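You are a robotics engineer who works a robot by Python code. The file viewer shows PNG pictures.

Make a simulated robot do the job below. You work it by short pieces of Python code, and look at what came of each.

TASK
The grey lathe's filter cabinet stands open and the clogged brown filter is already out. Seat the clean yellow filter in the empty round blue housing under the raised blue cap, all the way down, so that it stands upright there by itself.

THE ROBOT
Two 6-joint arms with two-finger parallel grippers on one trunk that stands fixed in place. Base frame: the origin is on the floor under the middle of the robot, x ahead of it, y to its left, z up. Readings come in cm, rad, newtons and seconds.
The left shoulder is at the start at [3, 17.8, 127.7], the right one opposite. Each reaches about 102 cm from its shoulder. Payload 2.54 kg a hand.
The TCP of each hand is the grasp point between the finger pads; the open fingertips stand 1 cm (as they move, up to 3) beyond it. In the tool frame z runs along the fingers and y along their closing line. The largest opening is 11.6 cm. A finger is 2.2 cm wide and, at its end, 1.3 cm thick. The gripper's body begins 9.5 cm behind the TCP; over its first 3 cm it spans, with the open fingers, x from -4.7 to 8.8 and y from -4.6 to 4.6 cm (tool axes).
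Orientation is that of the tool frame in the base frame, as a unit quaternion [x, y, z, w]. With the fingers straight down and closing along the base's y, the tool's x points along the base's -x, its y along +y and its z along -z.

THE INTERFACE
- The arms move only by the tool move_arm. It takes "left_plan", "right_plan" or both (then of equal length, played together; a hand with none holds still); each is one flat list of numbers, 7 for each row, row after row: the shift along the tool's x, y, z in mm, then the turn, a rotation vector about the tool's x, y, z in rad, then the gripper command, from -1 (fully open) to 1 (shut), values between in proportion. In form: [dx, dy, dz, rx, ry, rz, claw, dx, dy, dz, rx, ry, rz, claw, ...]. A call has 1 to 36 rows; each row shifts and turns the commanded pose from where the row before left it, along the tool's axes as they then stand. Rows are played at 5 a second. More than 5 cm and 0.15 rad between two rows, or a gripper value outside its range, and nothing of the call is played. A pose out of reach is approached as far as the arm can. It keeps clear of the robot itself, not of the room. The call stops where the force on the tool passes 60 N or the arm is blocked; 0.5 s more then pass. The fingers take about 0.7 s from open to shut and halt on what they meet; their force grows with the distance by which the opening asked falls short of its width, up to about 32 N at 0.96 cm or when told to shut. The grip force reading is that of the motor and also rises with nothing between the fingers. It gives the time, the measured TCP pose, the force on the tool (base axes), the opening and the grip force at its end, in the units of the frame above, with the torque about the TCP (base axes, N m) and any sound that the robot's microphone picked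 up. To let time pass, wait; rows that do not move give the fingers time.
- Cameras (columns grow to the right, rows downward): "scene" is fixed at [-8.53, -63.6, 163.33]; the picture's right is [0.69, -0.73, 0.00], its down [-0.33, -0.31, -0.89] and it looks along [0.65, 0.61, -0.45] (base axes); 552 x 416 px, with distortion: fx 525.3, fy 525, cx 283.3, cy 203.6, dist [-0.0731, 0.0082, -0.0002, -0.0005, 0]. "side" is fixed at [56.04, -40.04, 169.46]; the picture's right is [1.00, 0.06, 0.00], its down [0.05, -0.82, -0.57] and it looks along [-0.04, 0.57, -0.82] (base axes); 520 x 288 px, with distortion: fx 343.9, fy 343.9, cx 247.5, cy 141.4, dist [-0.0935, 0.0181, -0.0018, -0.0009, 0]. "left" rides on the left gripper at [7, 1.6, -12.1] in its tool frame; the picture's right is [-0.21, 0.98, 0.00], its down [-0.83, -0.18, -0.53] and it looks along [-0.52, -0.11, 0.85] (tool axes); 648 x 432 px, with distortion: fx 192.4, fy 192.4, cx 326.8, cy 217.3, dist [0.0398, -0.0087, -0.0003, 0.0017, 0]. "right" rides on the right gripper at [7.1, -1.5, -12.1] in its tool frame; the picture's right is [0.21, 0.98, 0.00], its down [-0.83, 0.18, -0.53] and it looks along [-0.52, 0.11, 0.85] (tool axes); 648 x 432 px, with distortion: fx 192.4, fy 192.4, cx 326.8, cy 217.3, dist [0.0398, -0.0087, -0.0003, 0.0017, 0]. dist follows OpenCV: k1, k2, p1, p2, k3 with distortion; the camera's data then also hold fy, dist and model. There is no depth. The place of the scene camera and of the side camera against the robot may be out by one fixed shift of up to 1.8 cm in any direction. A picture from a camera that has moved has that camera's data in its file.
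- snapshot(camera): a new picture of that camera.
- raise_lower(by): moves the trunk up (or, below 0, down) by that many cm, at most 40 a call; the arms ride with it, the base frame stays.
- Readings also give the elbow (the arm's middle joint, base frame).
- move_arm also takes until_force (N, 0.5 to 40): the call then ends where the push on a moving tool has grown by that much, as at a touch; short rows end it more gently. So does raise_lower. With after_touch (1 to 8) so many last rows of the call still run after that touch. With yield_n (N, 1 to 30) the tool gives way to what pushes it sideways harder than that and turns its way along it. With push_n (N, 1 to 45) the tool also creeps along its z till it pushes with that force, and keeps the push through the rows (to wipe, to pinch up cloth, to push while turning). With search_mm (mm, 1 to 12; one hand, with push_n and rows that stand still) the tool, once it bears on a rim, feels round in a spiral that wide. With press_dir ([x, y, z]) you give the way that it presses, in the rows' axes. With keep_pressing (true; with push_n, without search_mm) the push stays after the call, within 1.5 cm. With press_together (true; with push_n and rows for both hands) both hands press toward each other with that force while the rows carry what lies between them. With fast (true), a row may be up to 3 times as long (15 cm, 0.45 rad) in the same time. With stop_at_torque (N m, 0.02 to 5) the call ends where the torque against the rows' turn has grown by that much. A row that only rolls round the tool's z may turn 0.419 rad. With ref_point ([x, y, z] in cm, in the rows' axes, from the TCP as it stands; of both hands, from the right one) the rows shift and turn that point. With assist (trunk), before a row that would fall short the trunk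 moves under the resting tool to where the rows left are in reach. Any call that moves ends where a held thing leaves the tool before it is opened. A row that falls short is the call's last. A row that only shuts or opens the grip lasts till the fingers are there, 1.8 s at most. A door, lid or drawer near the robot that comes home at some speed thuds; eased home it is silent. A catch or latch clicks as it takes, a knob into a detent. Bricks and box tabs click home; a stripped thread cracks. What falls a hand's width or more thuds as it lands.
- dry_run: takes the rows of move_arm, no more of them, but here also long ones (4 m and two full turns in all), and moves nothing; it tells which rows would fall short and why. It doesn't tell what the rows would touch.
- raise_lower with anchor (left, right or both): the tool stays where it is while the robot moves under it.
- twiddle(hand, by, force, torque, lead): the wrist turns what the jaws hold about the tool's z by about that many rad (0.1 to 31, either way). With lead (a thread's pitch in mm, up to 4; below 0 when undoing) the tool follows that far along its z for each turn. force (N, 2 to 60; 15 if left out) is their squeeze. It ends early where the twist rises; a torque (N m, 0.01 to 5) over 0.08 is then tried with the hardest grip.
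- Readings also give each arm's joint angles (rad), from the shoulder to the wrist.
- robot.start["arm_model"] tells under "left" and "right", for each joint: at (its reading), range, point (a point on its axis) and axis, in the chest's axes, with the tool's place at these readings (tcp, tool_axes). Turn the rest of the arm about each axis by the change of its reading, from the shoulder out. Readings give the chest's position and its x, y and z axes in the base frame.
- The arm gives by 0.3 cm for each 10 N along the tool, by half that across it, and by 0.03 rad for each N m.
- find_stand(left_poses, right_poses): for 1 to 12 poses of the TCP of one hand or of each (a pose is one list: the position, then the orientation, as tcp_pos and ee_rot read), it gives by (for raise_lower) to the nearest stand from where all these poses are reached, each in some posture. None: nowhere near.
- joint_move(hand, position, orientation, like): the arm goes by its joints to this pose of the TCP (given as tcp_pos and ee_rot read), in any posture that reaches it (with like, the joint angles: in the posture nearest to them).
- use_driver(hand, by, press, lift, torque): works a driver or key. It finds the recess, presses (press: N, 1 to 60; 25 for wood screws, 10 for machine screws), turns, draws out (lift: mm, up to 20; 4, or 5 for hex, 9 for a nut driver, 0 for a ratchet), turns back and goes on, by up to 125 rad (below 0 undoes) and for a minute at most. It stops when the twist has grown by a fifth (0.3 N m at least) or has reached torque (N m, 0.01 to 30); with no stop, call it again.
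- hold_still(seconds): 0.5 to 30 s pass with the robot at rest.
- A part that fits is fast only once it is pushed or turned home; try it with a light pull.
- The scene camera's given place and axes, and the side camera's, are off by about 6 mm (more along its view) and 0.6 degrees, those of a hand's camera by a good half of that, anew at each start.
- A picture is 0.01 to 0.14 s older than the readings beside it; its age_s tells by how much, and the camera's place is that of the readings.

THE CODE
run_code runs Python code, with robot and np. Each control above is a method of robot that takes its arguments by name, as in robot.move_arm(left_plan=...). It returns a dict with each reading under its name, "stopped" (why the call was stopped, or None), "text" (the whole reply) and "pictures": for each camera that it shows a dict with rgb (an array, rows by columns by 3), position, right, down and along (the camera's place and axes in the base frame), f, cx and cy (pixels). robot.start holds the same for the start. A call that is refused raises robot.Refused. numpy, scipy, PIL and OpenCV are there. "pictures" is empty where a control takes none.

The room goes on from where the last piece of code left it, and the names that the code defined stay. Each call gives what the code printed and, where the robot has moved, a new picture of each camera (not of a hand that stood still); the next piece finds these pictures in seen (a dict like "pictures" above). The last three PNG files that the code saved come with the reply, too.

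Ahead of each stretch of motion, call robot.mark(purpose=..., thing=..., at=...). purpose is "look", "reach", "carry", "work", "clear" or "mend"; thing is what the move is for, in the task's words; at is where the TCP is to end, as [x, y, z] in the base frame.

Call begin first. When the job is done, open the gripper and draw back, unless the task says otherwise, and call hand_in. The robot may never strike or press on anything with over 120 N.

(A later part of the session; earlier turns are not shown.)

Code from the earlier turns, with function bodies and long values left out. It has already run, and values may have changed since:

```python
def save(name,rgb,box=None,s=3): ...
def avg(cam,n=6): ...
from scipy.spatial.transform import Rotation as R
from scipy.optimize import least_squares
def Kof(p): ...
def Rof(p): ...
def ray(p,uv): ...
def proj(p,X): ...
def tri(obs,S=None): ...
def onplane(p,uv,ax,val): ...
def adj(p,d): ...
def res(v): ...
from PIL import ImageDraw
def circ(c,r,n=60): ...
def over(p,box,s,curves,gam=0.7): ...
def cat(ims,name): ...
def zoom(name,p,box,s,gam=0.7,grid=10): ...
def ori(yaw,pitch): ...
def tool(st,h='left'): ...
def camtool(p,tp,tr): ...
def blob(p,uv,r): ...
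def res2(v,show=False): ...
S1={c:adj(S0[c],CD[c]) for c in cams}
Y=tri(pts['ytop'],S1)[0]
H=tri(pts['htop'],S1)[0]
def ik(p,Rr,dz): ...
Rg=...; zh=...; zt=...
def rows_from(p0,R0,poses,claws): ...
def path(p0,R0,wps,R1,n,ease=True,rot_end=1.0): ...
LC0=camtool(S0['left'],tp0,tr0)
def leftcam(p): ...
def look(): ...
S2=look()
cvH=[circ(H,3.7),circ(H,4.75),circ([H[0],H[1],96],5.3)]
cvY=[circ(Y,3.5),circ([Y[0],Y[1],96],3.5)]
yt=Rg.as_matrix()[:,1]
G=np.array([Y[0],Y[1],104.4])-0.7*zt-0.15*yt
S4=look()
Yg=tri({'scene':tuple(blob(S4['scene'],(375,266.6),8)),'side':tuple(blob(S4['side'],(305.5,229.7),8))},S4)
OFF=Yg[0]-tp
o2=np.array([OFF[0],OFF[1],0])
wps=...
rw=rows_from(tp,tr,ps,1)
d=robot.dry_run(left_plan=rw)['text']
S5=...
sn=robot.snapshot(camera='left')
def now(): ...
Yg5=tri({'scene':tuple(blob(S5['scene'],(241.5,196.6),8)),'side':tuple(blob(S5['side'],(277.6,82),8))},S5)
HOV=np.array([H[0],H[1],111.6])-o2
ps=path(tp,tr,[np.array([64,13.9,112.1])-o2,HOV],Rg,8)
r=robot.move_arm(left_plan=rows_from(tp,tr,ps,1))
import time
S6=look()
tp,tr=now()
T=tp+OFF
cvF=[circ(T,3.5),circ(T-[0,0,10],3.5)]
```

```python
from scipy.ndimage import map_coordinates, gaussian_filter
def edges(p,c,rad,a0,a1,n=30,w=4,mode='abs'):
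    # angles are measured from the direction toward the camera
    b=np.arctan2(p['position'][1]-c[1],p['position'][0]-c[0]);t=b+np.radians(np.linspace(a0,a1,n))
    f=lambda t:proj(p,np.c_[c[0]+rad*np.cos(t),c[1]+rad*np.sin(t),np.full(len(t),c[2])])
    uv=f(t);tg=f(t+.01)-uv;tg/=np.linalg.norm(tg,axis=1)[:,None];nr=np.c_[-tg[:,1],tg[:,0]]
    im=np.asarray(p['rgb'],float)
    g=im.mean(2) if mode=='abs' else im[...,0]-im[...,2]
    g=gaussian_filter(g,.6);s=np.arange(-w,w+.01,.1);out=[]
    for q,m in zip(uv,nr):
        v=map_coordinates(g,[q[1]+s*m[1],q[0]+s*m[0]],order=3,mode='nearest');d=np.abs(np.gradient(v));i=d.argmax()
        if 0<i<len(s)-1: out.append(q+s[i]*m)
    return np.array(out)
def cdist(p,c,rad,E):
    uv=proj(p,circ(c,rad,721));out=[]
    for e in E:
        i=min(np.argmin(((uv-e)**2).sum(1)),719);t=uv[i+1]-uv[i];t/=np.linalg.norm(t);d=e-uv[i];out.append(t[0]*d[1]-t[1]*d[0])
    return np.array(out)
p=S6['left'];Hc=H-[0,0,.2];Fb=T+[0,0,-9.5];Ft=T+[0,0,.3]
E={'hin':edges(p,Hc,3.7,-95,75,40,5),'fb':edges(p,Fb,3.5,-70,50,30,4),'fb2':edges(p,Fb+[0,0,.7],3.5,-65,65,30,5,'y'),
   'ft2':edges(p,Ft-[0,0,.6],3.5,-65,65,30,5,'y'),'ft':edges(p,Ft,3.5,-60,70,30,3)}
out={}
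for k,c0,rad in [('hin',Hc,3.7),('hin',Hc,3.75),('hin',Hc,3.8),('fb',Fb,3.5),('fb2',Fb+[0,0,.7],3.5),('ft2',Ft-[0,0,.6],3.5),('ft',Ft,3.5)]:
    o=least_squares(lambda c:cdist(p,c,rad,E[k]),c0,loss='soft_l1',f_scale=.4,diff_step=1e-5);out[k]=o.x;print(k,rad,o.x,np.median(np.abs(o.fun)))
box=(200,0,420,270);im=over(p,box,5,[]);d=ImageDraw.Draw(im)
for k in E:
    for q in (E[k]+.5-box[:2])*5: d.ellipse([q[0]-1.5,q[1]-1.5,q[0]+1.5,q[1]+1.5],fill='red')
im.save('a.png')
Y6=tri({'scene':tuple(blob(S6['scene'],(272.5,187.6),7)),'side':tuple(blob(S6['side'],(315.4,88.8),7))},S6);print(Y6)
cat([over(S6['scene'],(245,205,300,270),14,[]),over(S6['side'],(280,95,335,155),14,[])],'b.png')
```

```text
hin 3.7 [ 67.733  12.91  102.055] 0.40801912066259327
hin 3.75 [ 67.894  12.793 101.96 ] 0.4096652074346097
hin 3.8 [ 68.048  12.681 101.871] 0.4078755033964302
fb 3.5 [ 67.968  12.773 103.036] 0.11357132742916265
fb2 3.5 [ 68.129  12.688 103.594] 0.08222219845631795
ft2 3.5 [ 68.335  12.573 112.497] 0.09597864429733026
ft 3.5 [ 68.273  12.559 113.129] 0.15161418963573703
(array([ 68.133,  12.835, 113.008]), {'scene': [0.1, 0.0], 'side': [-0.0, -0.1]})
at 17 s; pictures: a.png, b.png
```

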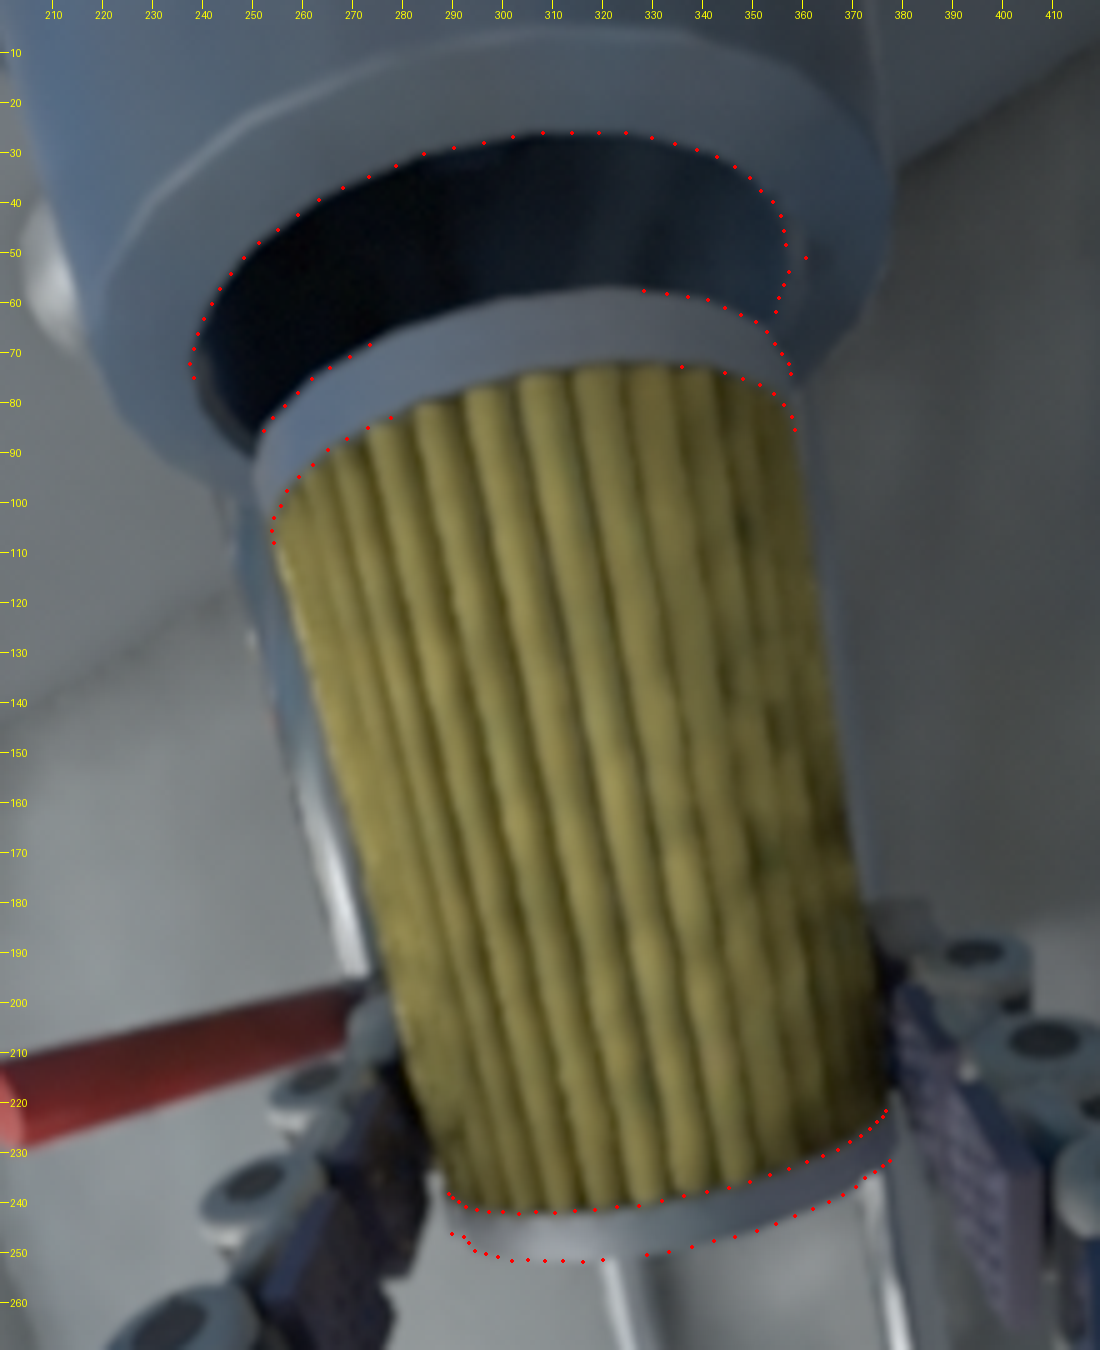

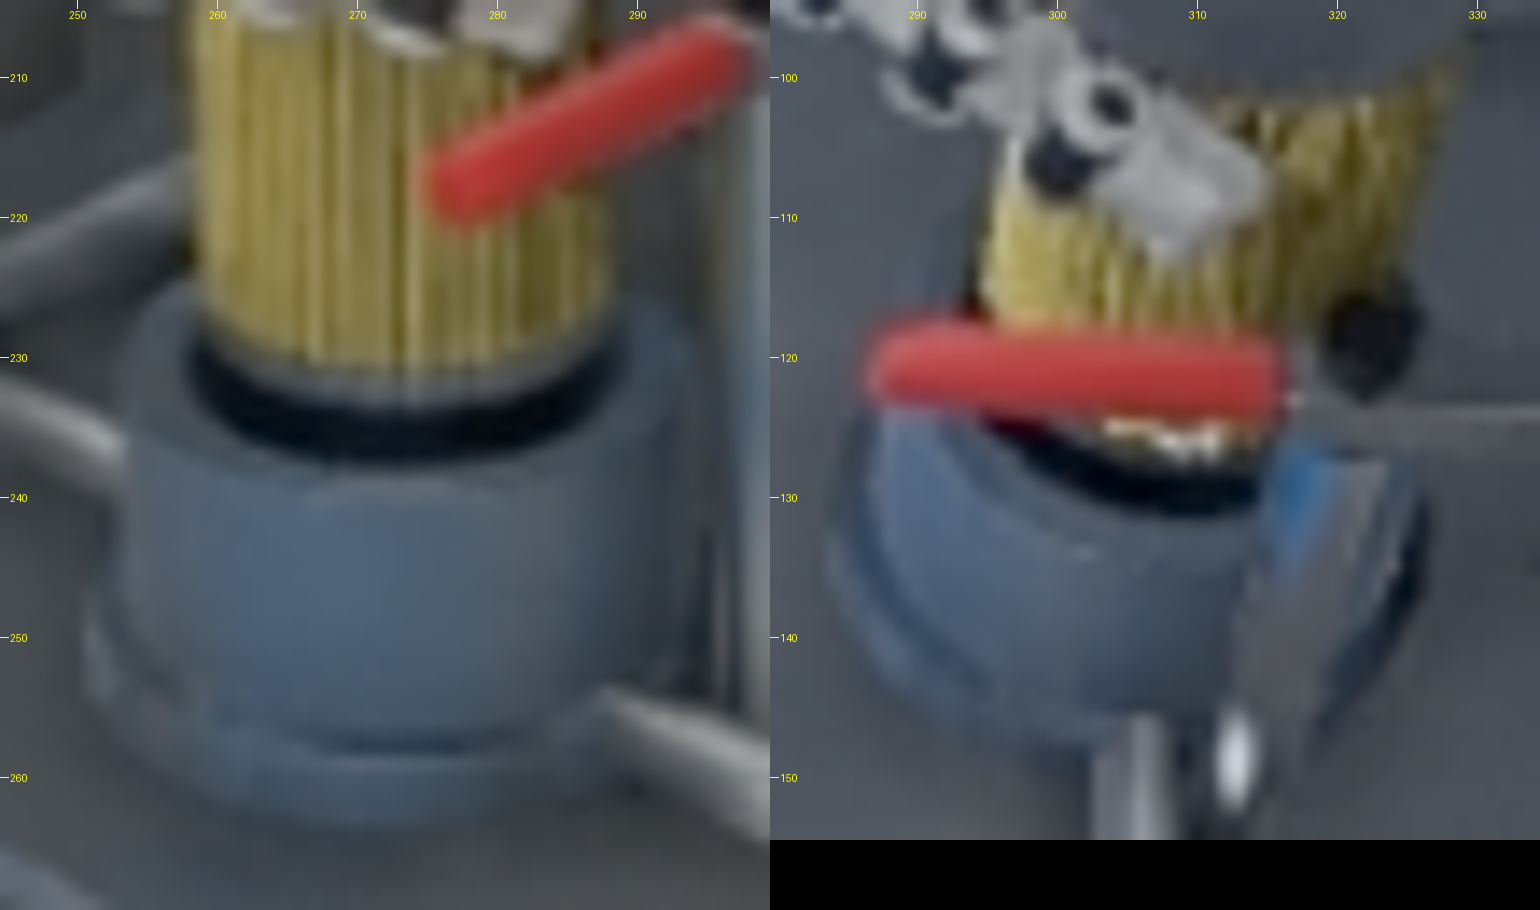

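```python
tp,tr=tool(r)
corr=np.array([-0.14,0.02,0])
dzs=[.3,.6]+list(np.arange(1.0,5.1,.5))+list(np.arange(5.25,7.3,.25))
ps=[(tp+corr*min(1,d/.6)-[0,0,d],Rg) for d in dzs]
robot.mark(purpose='carry',thing='clean yellow filter into the blue housing',at=[float(v) for v in tp+corr-[0,0,6]])
r=robot.move_arm(left_plan=rows_from(tp,Rg,ps,1),until_force=7);print(r['stopped']);print(r['text'])
S7=look();r7=r
cat([over(S7['left'],(180,40,460,300),3.5,[]),over(S7['side'],(265,65,355,165),8,[])],'a.png')
over(S7['scene'],(220,180,320,280),9,[]).save('b.png')
```

```text
stopped in row 17 (left hand): the force on the tool changed by as much as was asked; the commanded pose now lies on the row's line, as far along as the tool got
time_s: 20.4
left_tcp_pos: [67.42, 13.42, 106.13]
left_ee_rot: [0.213, 0.79, -0.151, 0.554]
left_ft_force: [0.6, -0.1, 0.1]
left_moment: [-0.01, -0.05, -0.02]
left_width: 6.91
left_grasp_force: 32.2
left_joint angles: [0.162, 0.637, 0.0, 2.705, 1.059, 0.759, -1.183]
left_elbow: [23.49, 21.17, 144.27]
right_tcp_pos: [48.85, -16.94, 128.11]
right_ee_rot: [0.001, 1.0, 0.0, -0.001]
right_ft_force: [-0.7, 0.1, -0.2]
right_moment: [-0.01, -0.01, -0.01]
right_width: 11.59
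right_grasp_force: 0.1
right_joint angles: [-0.017, 0.082, 0.0, 1.513, 0.0, 1.569, 0.017]
right_elbow: [5.98, -17.83, 150.94]
left joints allow a turn about the tool's z of: [1.745, -4.189]
trunk travel left (down, up): [-20.6, 33.4]
chest position: [0.29, 0.03, 115.79]
chest axes: [[1.0, 0.0, -0.0028], [0.0, 1.0, -0.0001], [0.0028, 0.0001, 1.0]]
stopped in row 17 (left hand): the force on the tool changed by as much as was asked; the commanded pose now lies on the row's line, as far along as the tool got
at 20 s; pictures: scene, left, side, a.png, b.png
```

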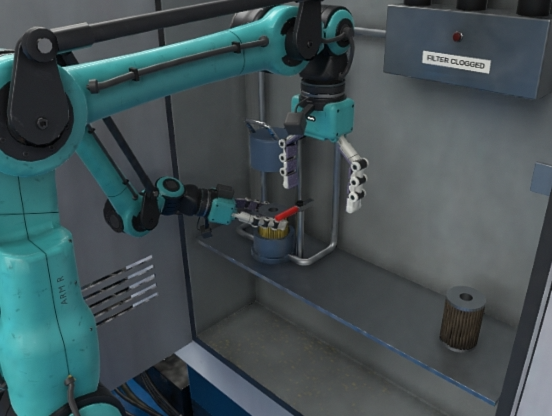

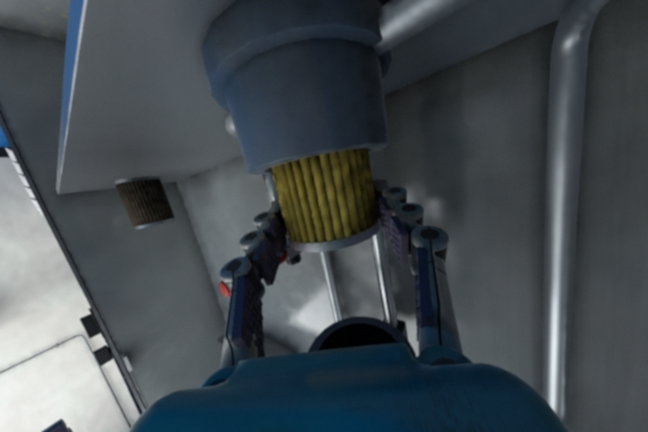

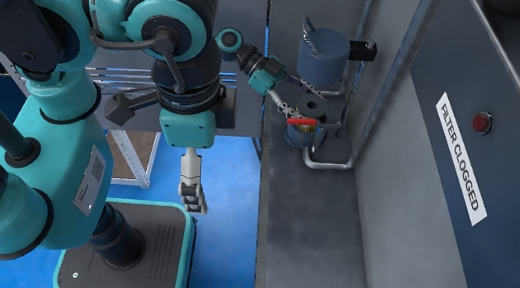

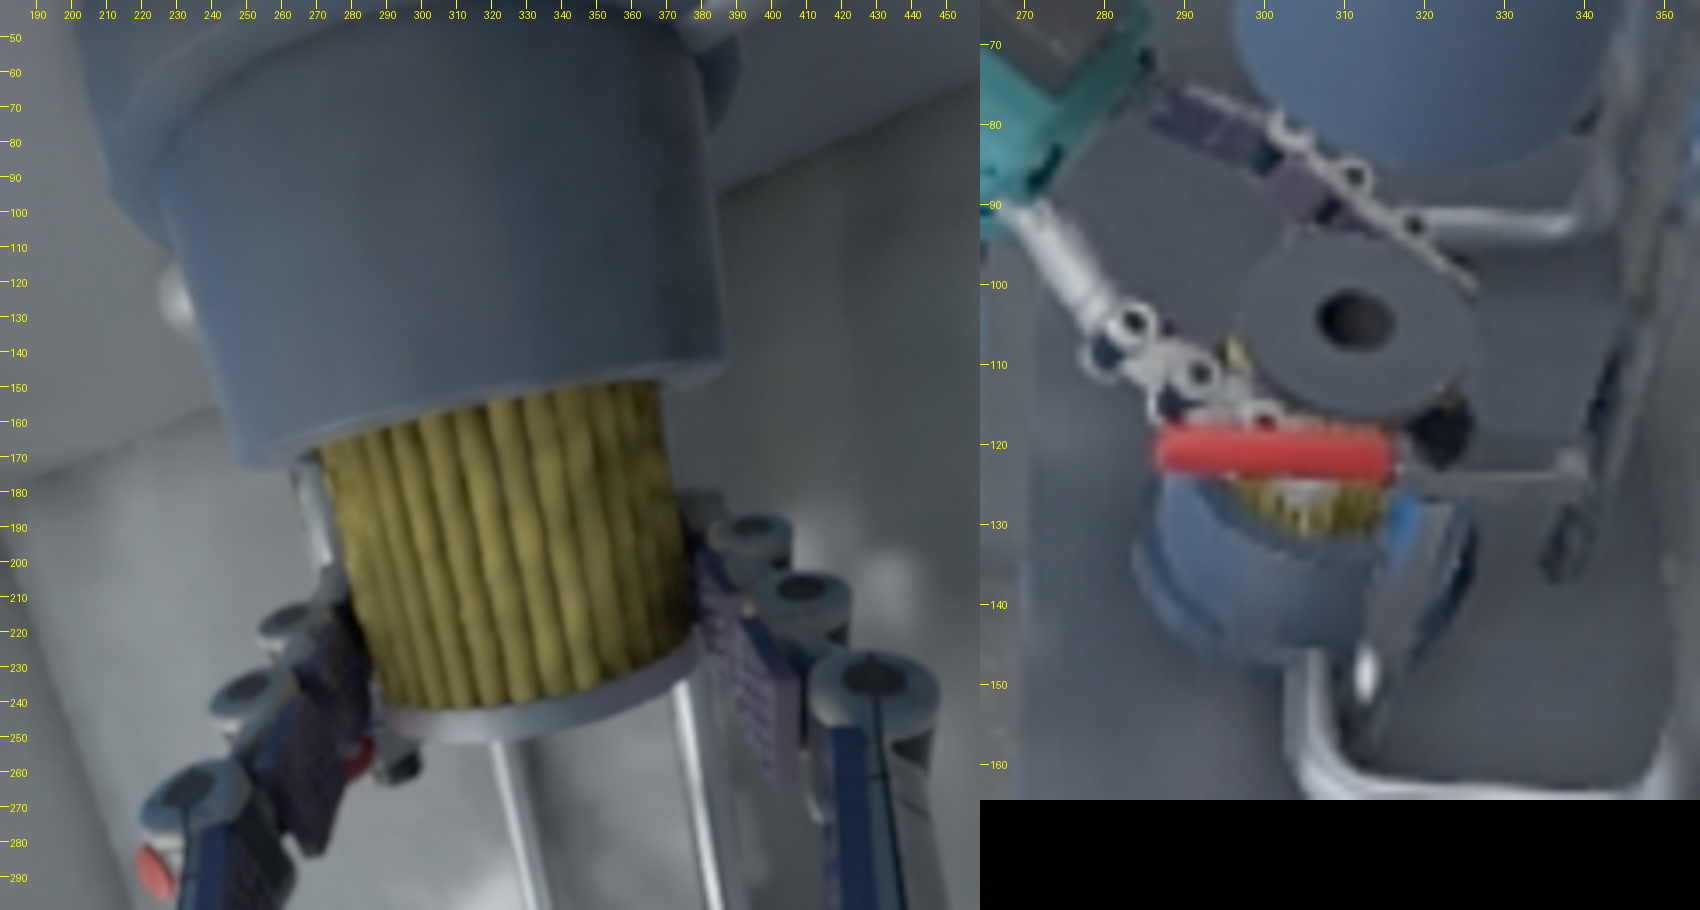

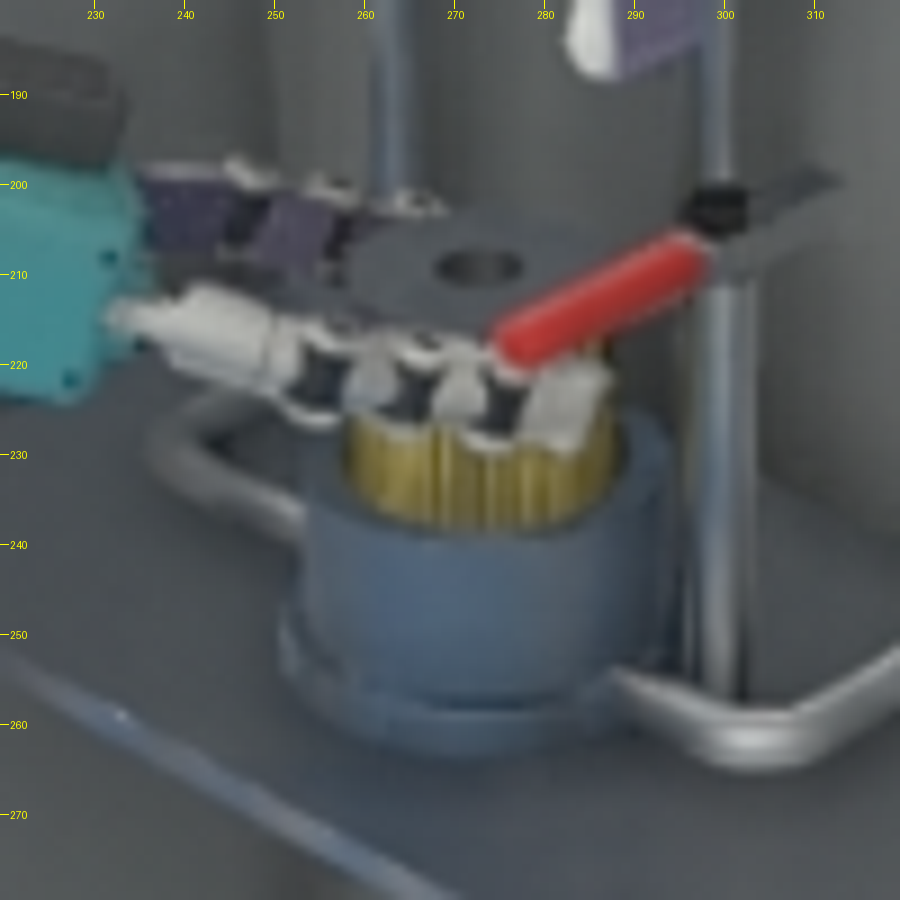

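```python
Y7=tri({'scene':tuple(blob(S7['scene'],(272.5,209.2),7)),'side':tuple(blob(S7['side'],(311.3,104.5),7))},S7);print(Y7)
Hn=np.array([67.87,12.82,102.0])
ims=[over(S2['left'],(270,245,330,298),9,[],gam=.45)]
for z in (96.5,97.5):
    ims.append(over(S2['left'],(270,245,330,298),9,[circ([Hn[0],Hn[1],z],3.65),circ(Hn,3.75)],gam=.45))
cat(ims,'a.png')
ims=[over(S1['left'],(280,208,332,254),10,[],gam=.45)]
for z in (96.5,97.5):
    ims.append(over(S1['left'],(280,208,332,254),10,[circ([Hn[0],Hn[1],z],3.65),circ(Hn,3.75)],gam=.45))
cat(ims,'b.png')
over(S7['left'],(180,0,420,200),5,[circ([Hn[0],Hn[1],97.5],5.3,120),circ([Hn[0],Hn[1],96],5.3,120),circ(Hn,4.75,120)]).save('c.png')
```

```text
(array([ 68.086,  12.993, 107.456]), {'scene': [0.0, -0.0], 'side': [-0.0, 0.0]})
at 20 s; pictures: a.png, b.png, c.png
```

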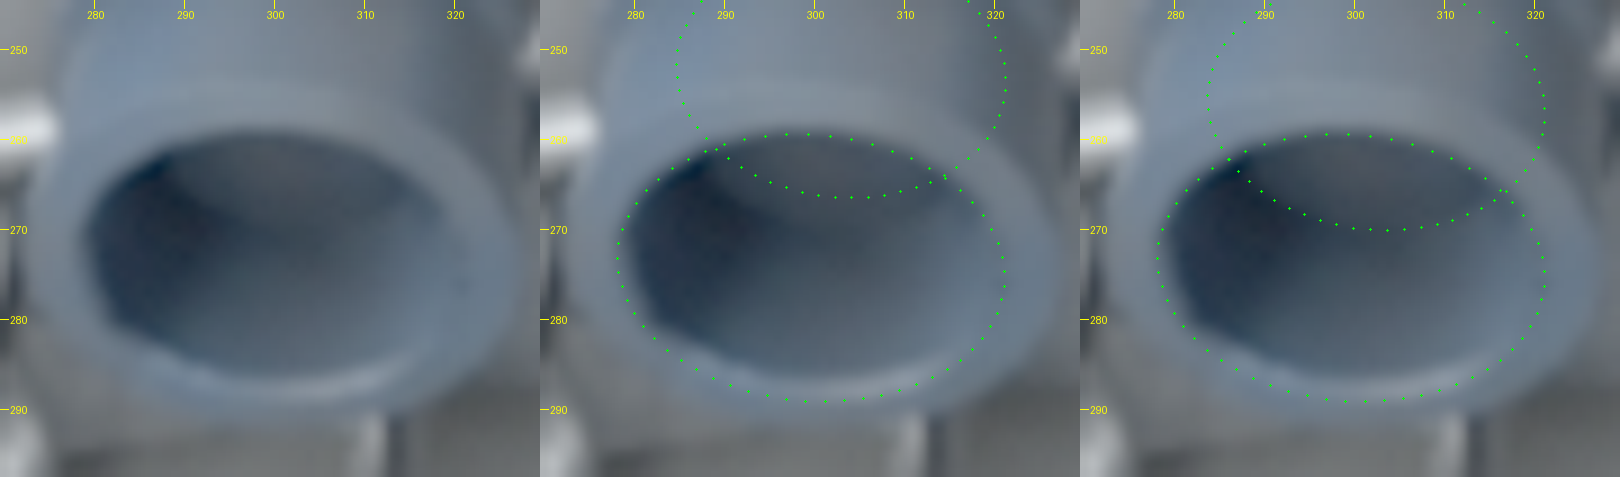

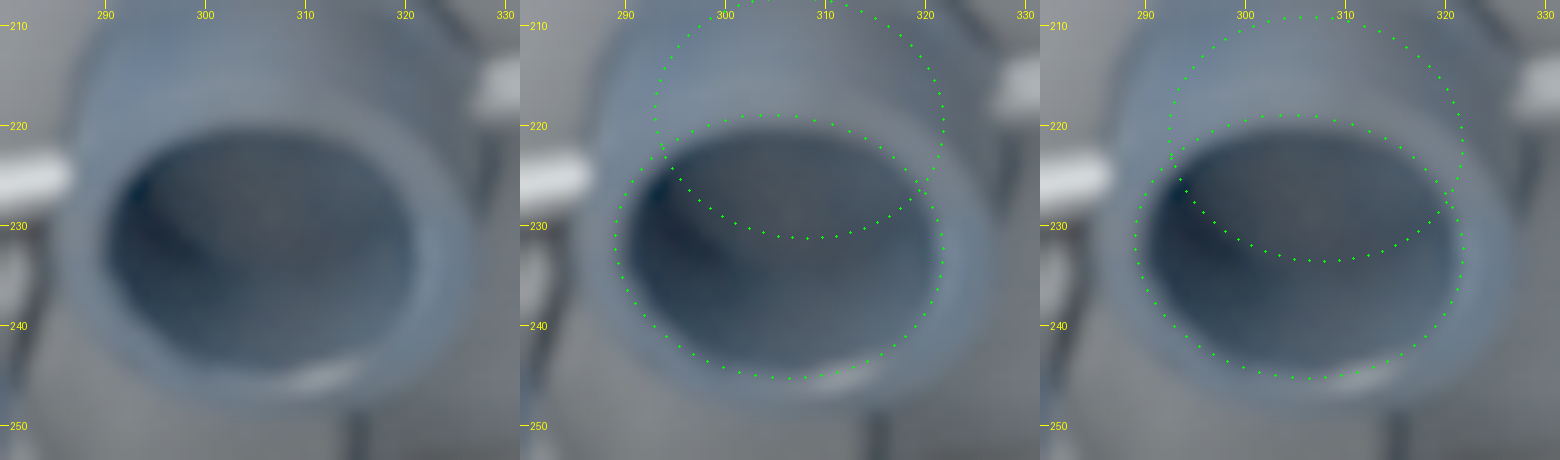

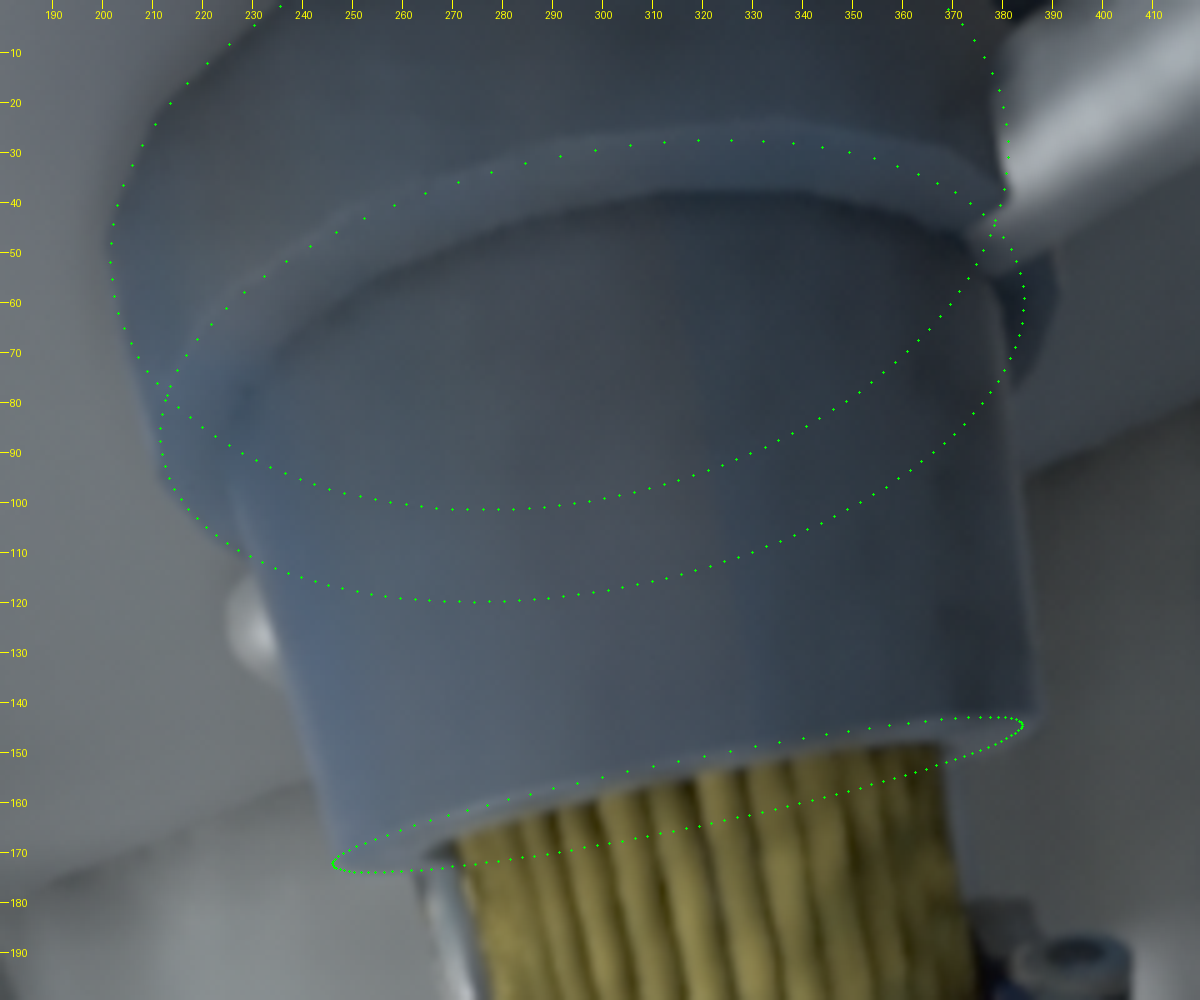

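```python
tp,tr=tool(r)
w1=tp-5.2*zh+[0,0,.8];w2=np.array([55.5,16.2,109.5])
ps=[(tp,Rg)]*3+path(tp,Rg,[tp-2.5*zh+[0,0,.3],w1,w2],Rg,8)
cl=[-.65]*6+[-.75,-.9,-1,-1,-1]
rw=rows_from(tp,Rg,ps,cl)
d=robot.dry_run(left_plan=rw)['text'];print(d)
if 'every row' in d:
    robot.mark(purpose='clear',thing='clean yellow filter',at=[float(v) for v in w2])
    r=robot.move_arm(left_plan=rw);print(r['stopped']);print(r['text'])
    time.sleep(1)
    S8=look()
    print(tri({'scene':tuple(blob(S8['scene'],(272.5,209.2),7)),'side':tuple(blob(S8['side'],(311.3,104.5),7))},S8))
    cat([over(S8['left'],(240,0,500,260),3.5,[]),over(S8['side'],(265,65,355,165),8,[])],'a.png')
    over(S8['scene'],(200,110,330,280),6,[]).save('b.png')
```

```text
every row is in reach
None
time_s: 23.4
left_tcp_pos: [55.56, 16.27, 109.4]
left_ee_rot: [0.214, 0.792, -0.15, 0.552]
left_ft_force: [-0.6, 1.1, 0.3]
left_moment: [0.0, 0.0, 0.03]
left_width: 11.55
left_grasp_force: 0.0
left_joint angles: [0.3, 0.374, 0.0, 2.796, 1.114, 0.883, -1.267]
left_elbow: [15.23, 21.72, 148.38]
right_tcp_pos: [48.81, -16.95, 128.13]
right_ee_rot: [0.001, 1.0, 0.0, -0.001]
right_ft_force: [0.1, 0.9, -0.8]
right_moment: [-0.02, 0.01, 0.02]
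right_width: 11.59
right_grasp_force: 0.1
right_joint angles: [-0.017, 0.084, 0.0, 1.513, 0.0, 1.571, 0.017]
right_elbow: [6.06, -17.88, 150.78]
left joints allow a turn about the tool's z of: [1.745, -4.189]
trunk travel left (down, up): [-20.6, 33.4]
chest position: [0.21, 0.03, 115.8]
chest axes: [[1.0, 0.0, -0.002], [0.0, 1.0, -0.0002], [0.002, 0.0002, 1.0]]
(array([ 68.021,  12.986, 107.456]), {'scene': [0.0, -0.0], 'side': [-0.0, 0.0]})
at 23 s; pictures: scene, left, side, a.png, b.png
```

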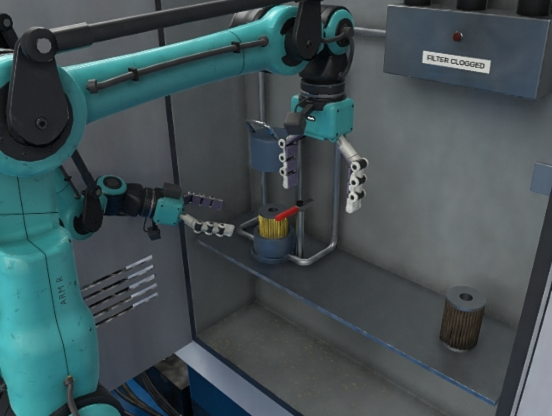

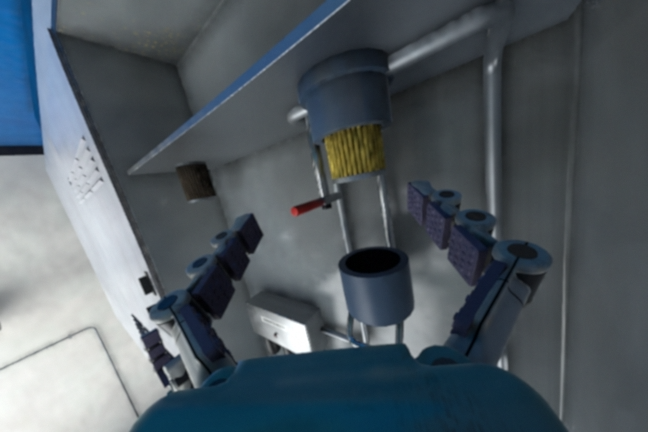

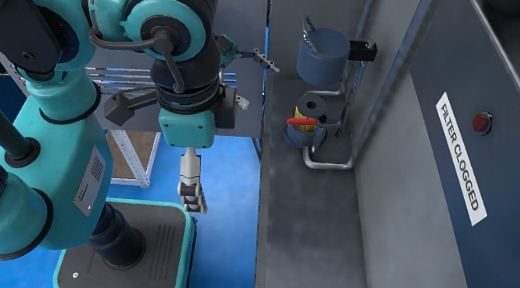

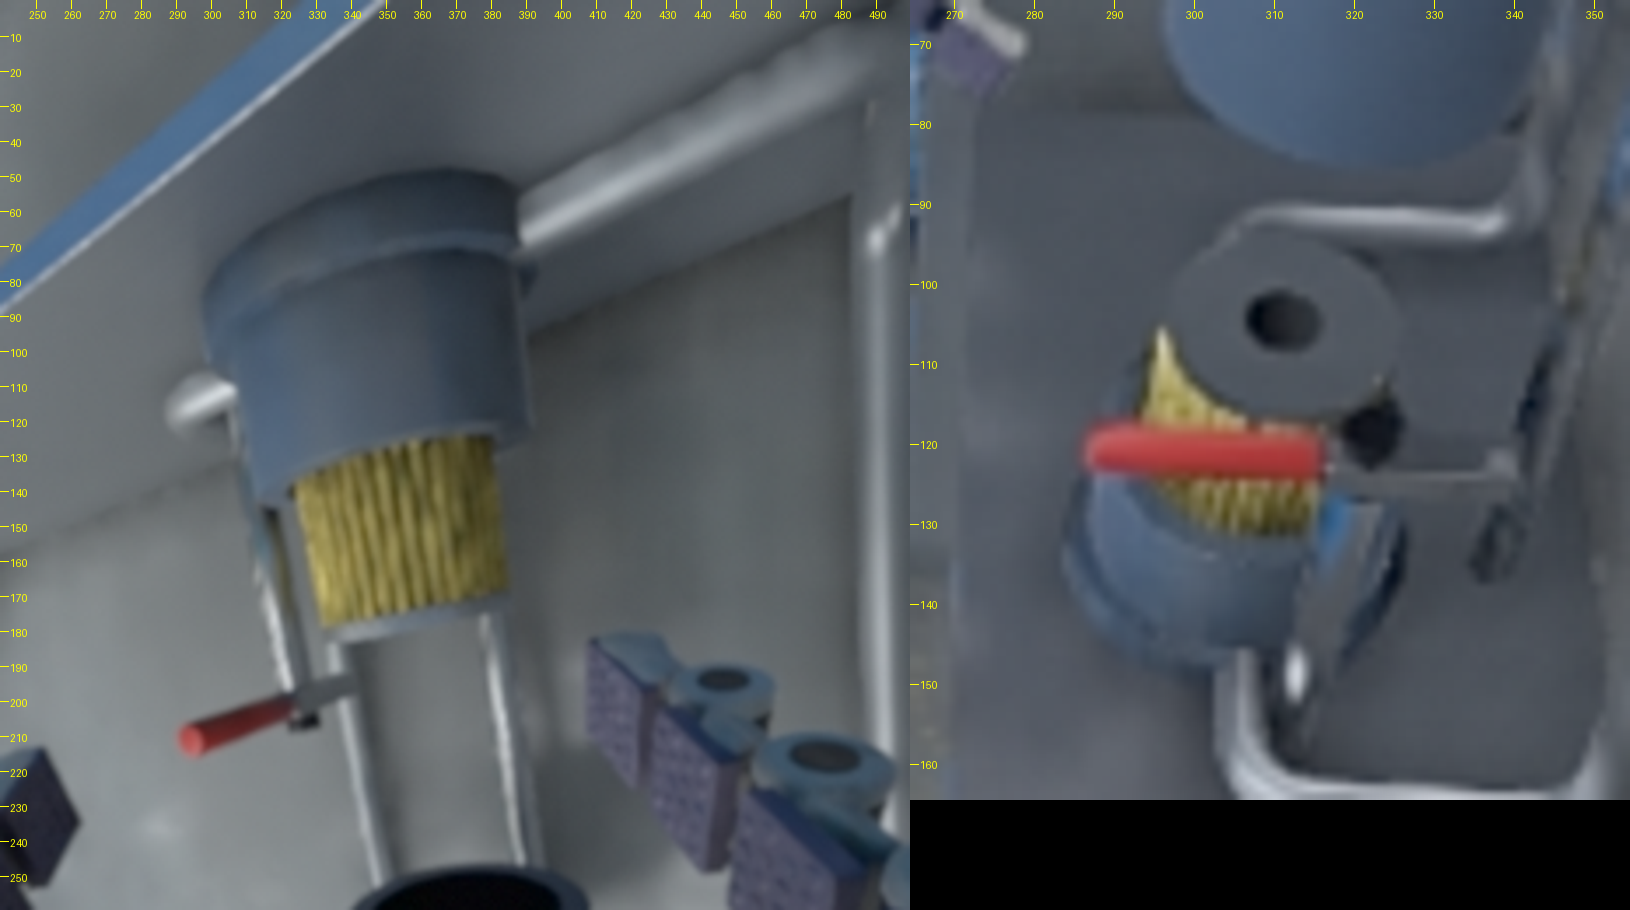

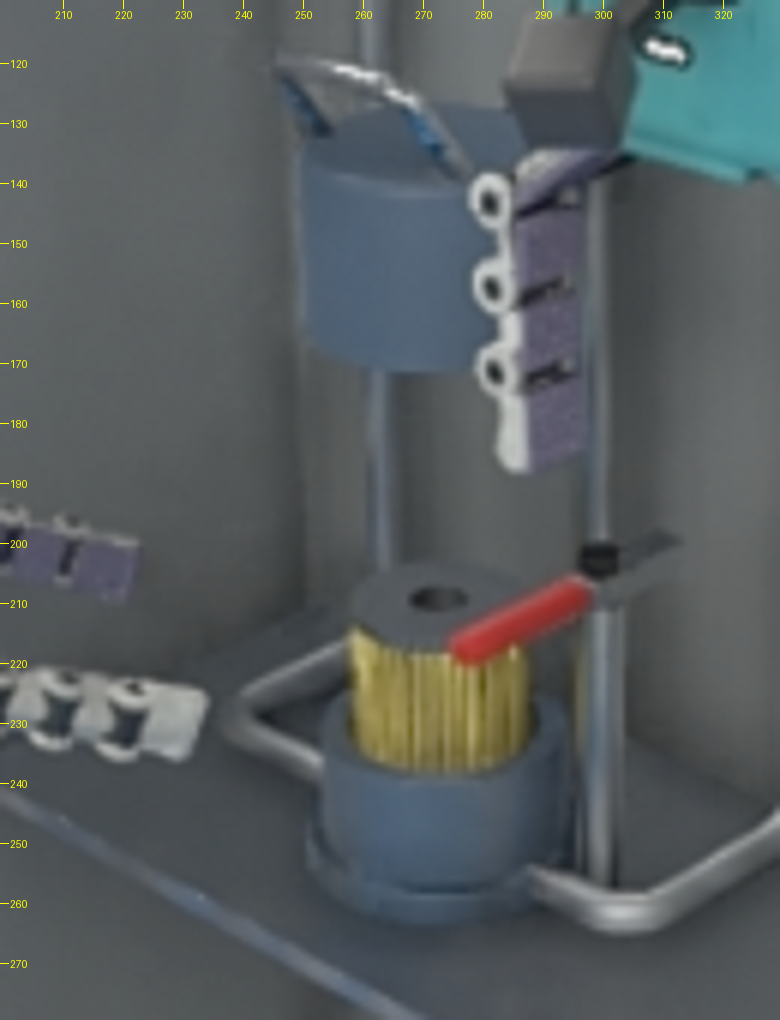

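Request:
hand_in()

```text
Handed in.
```

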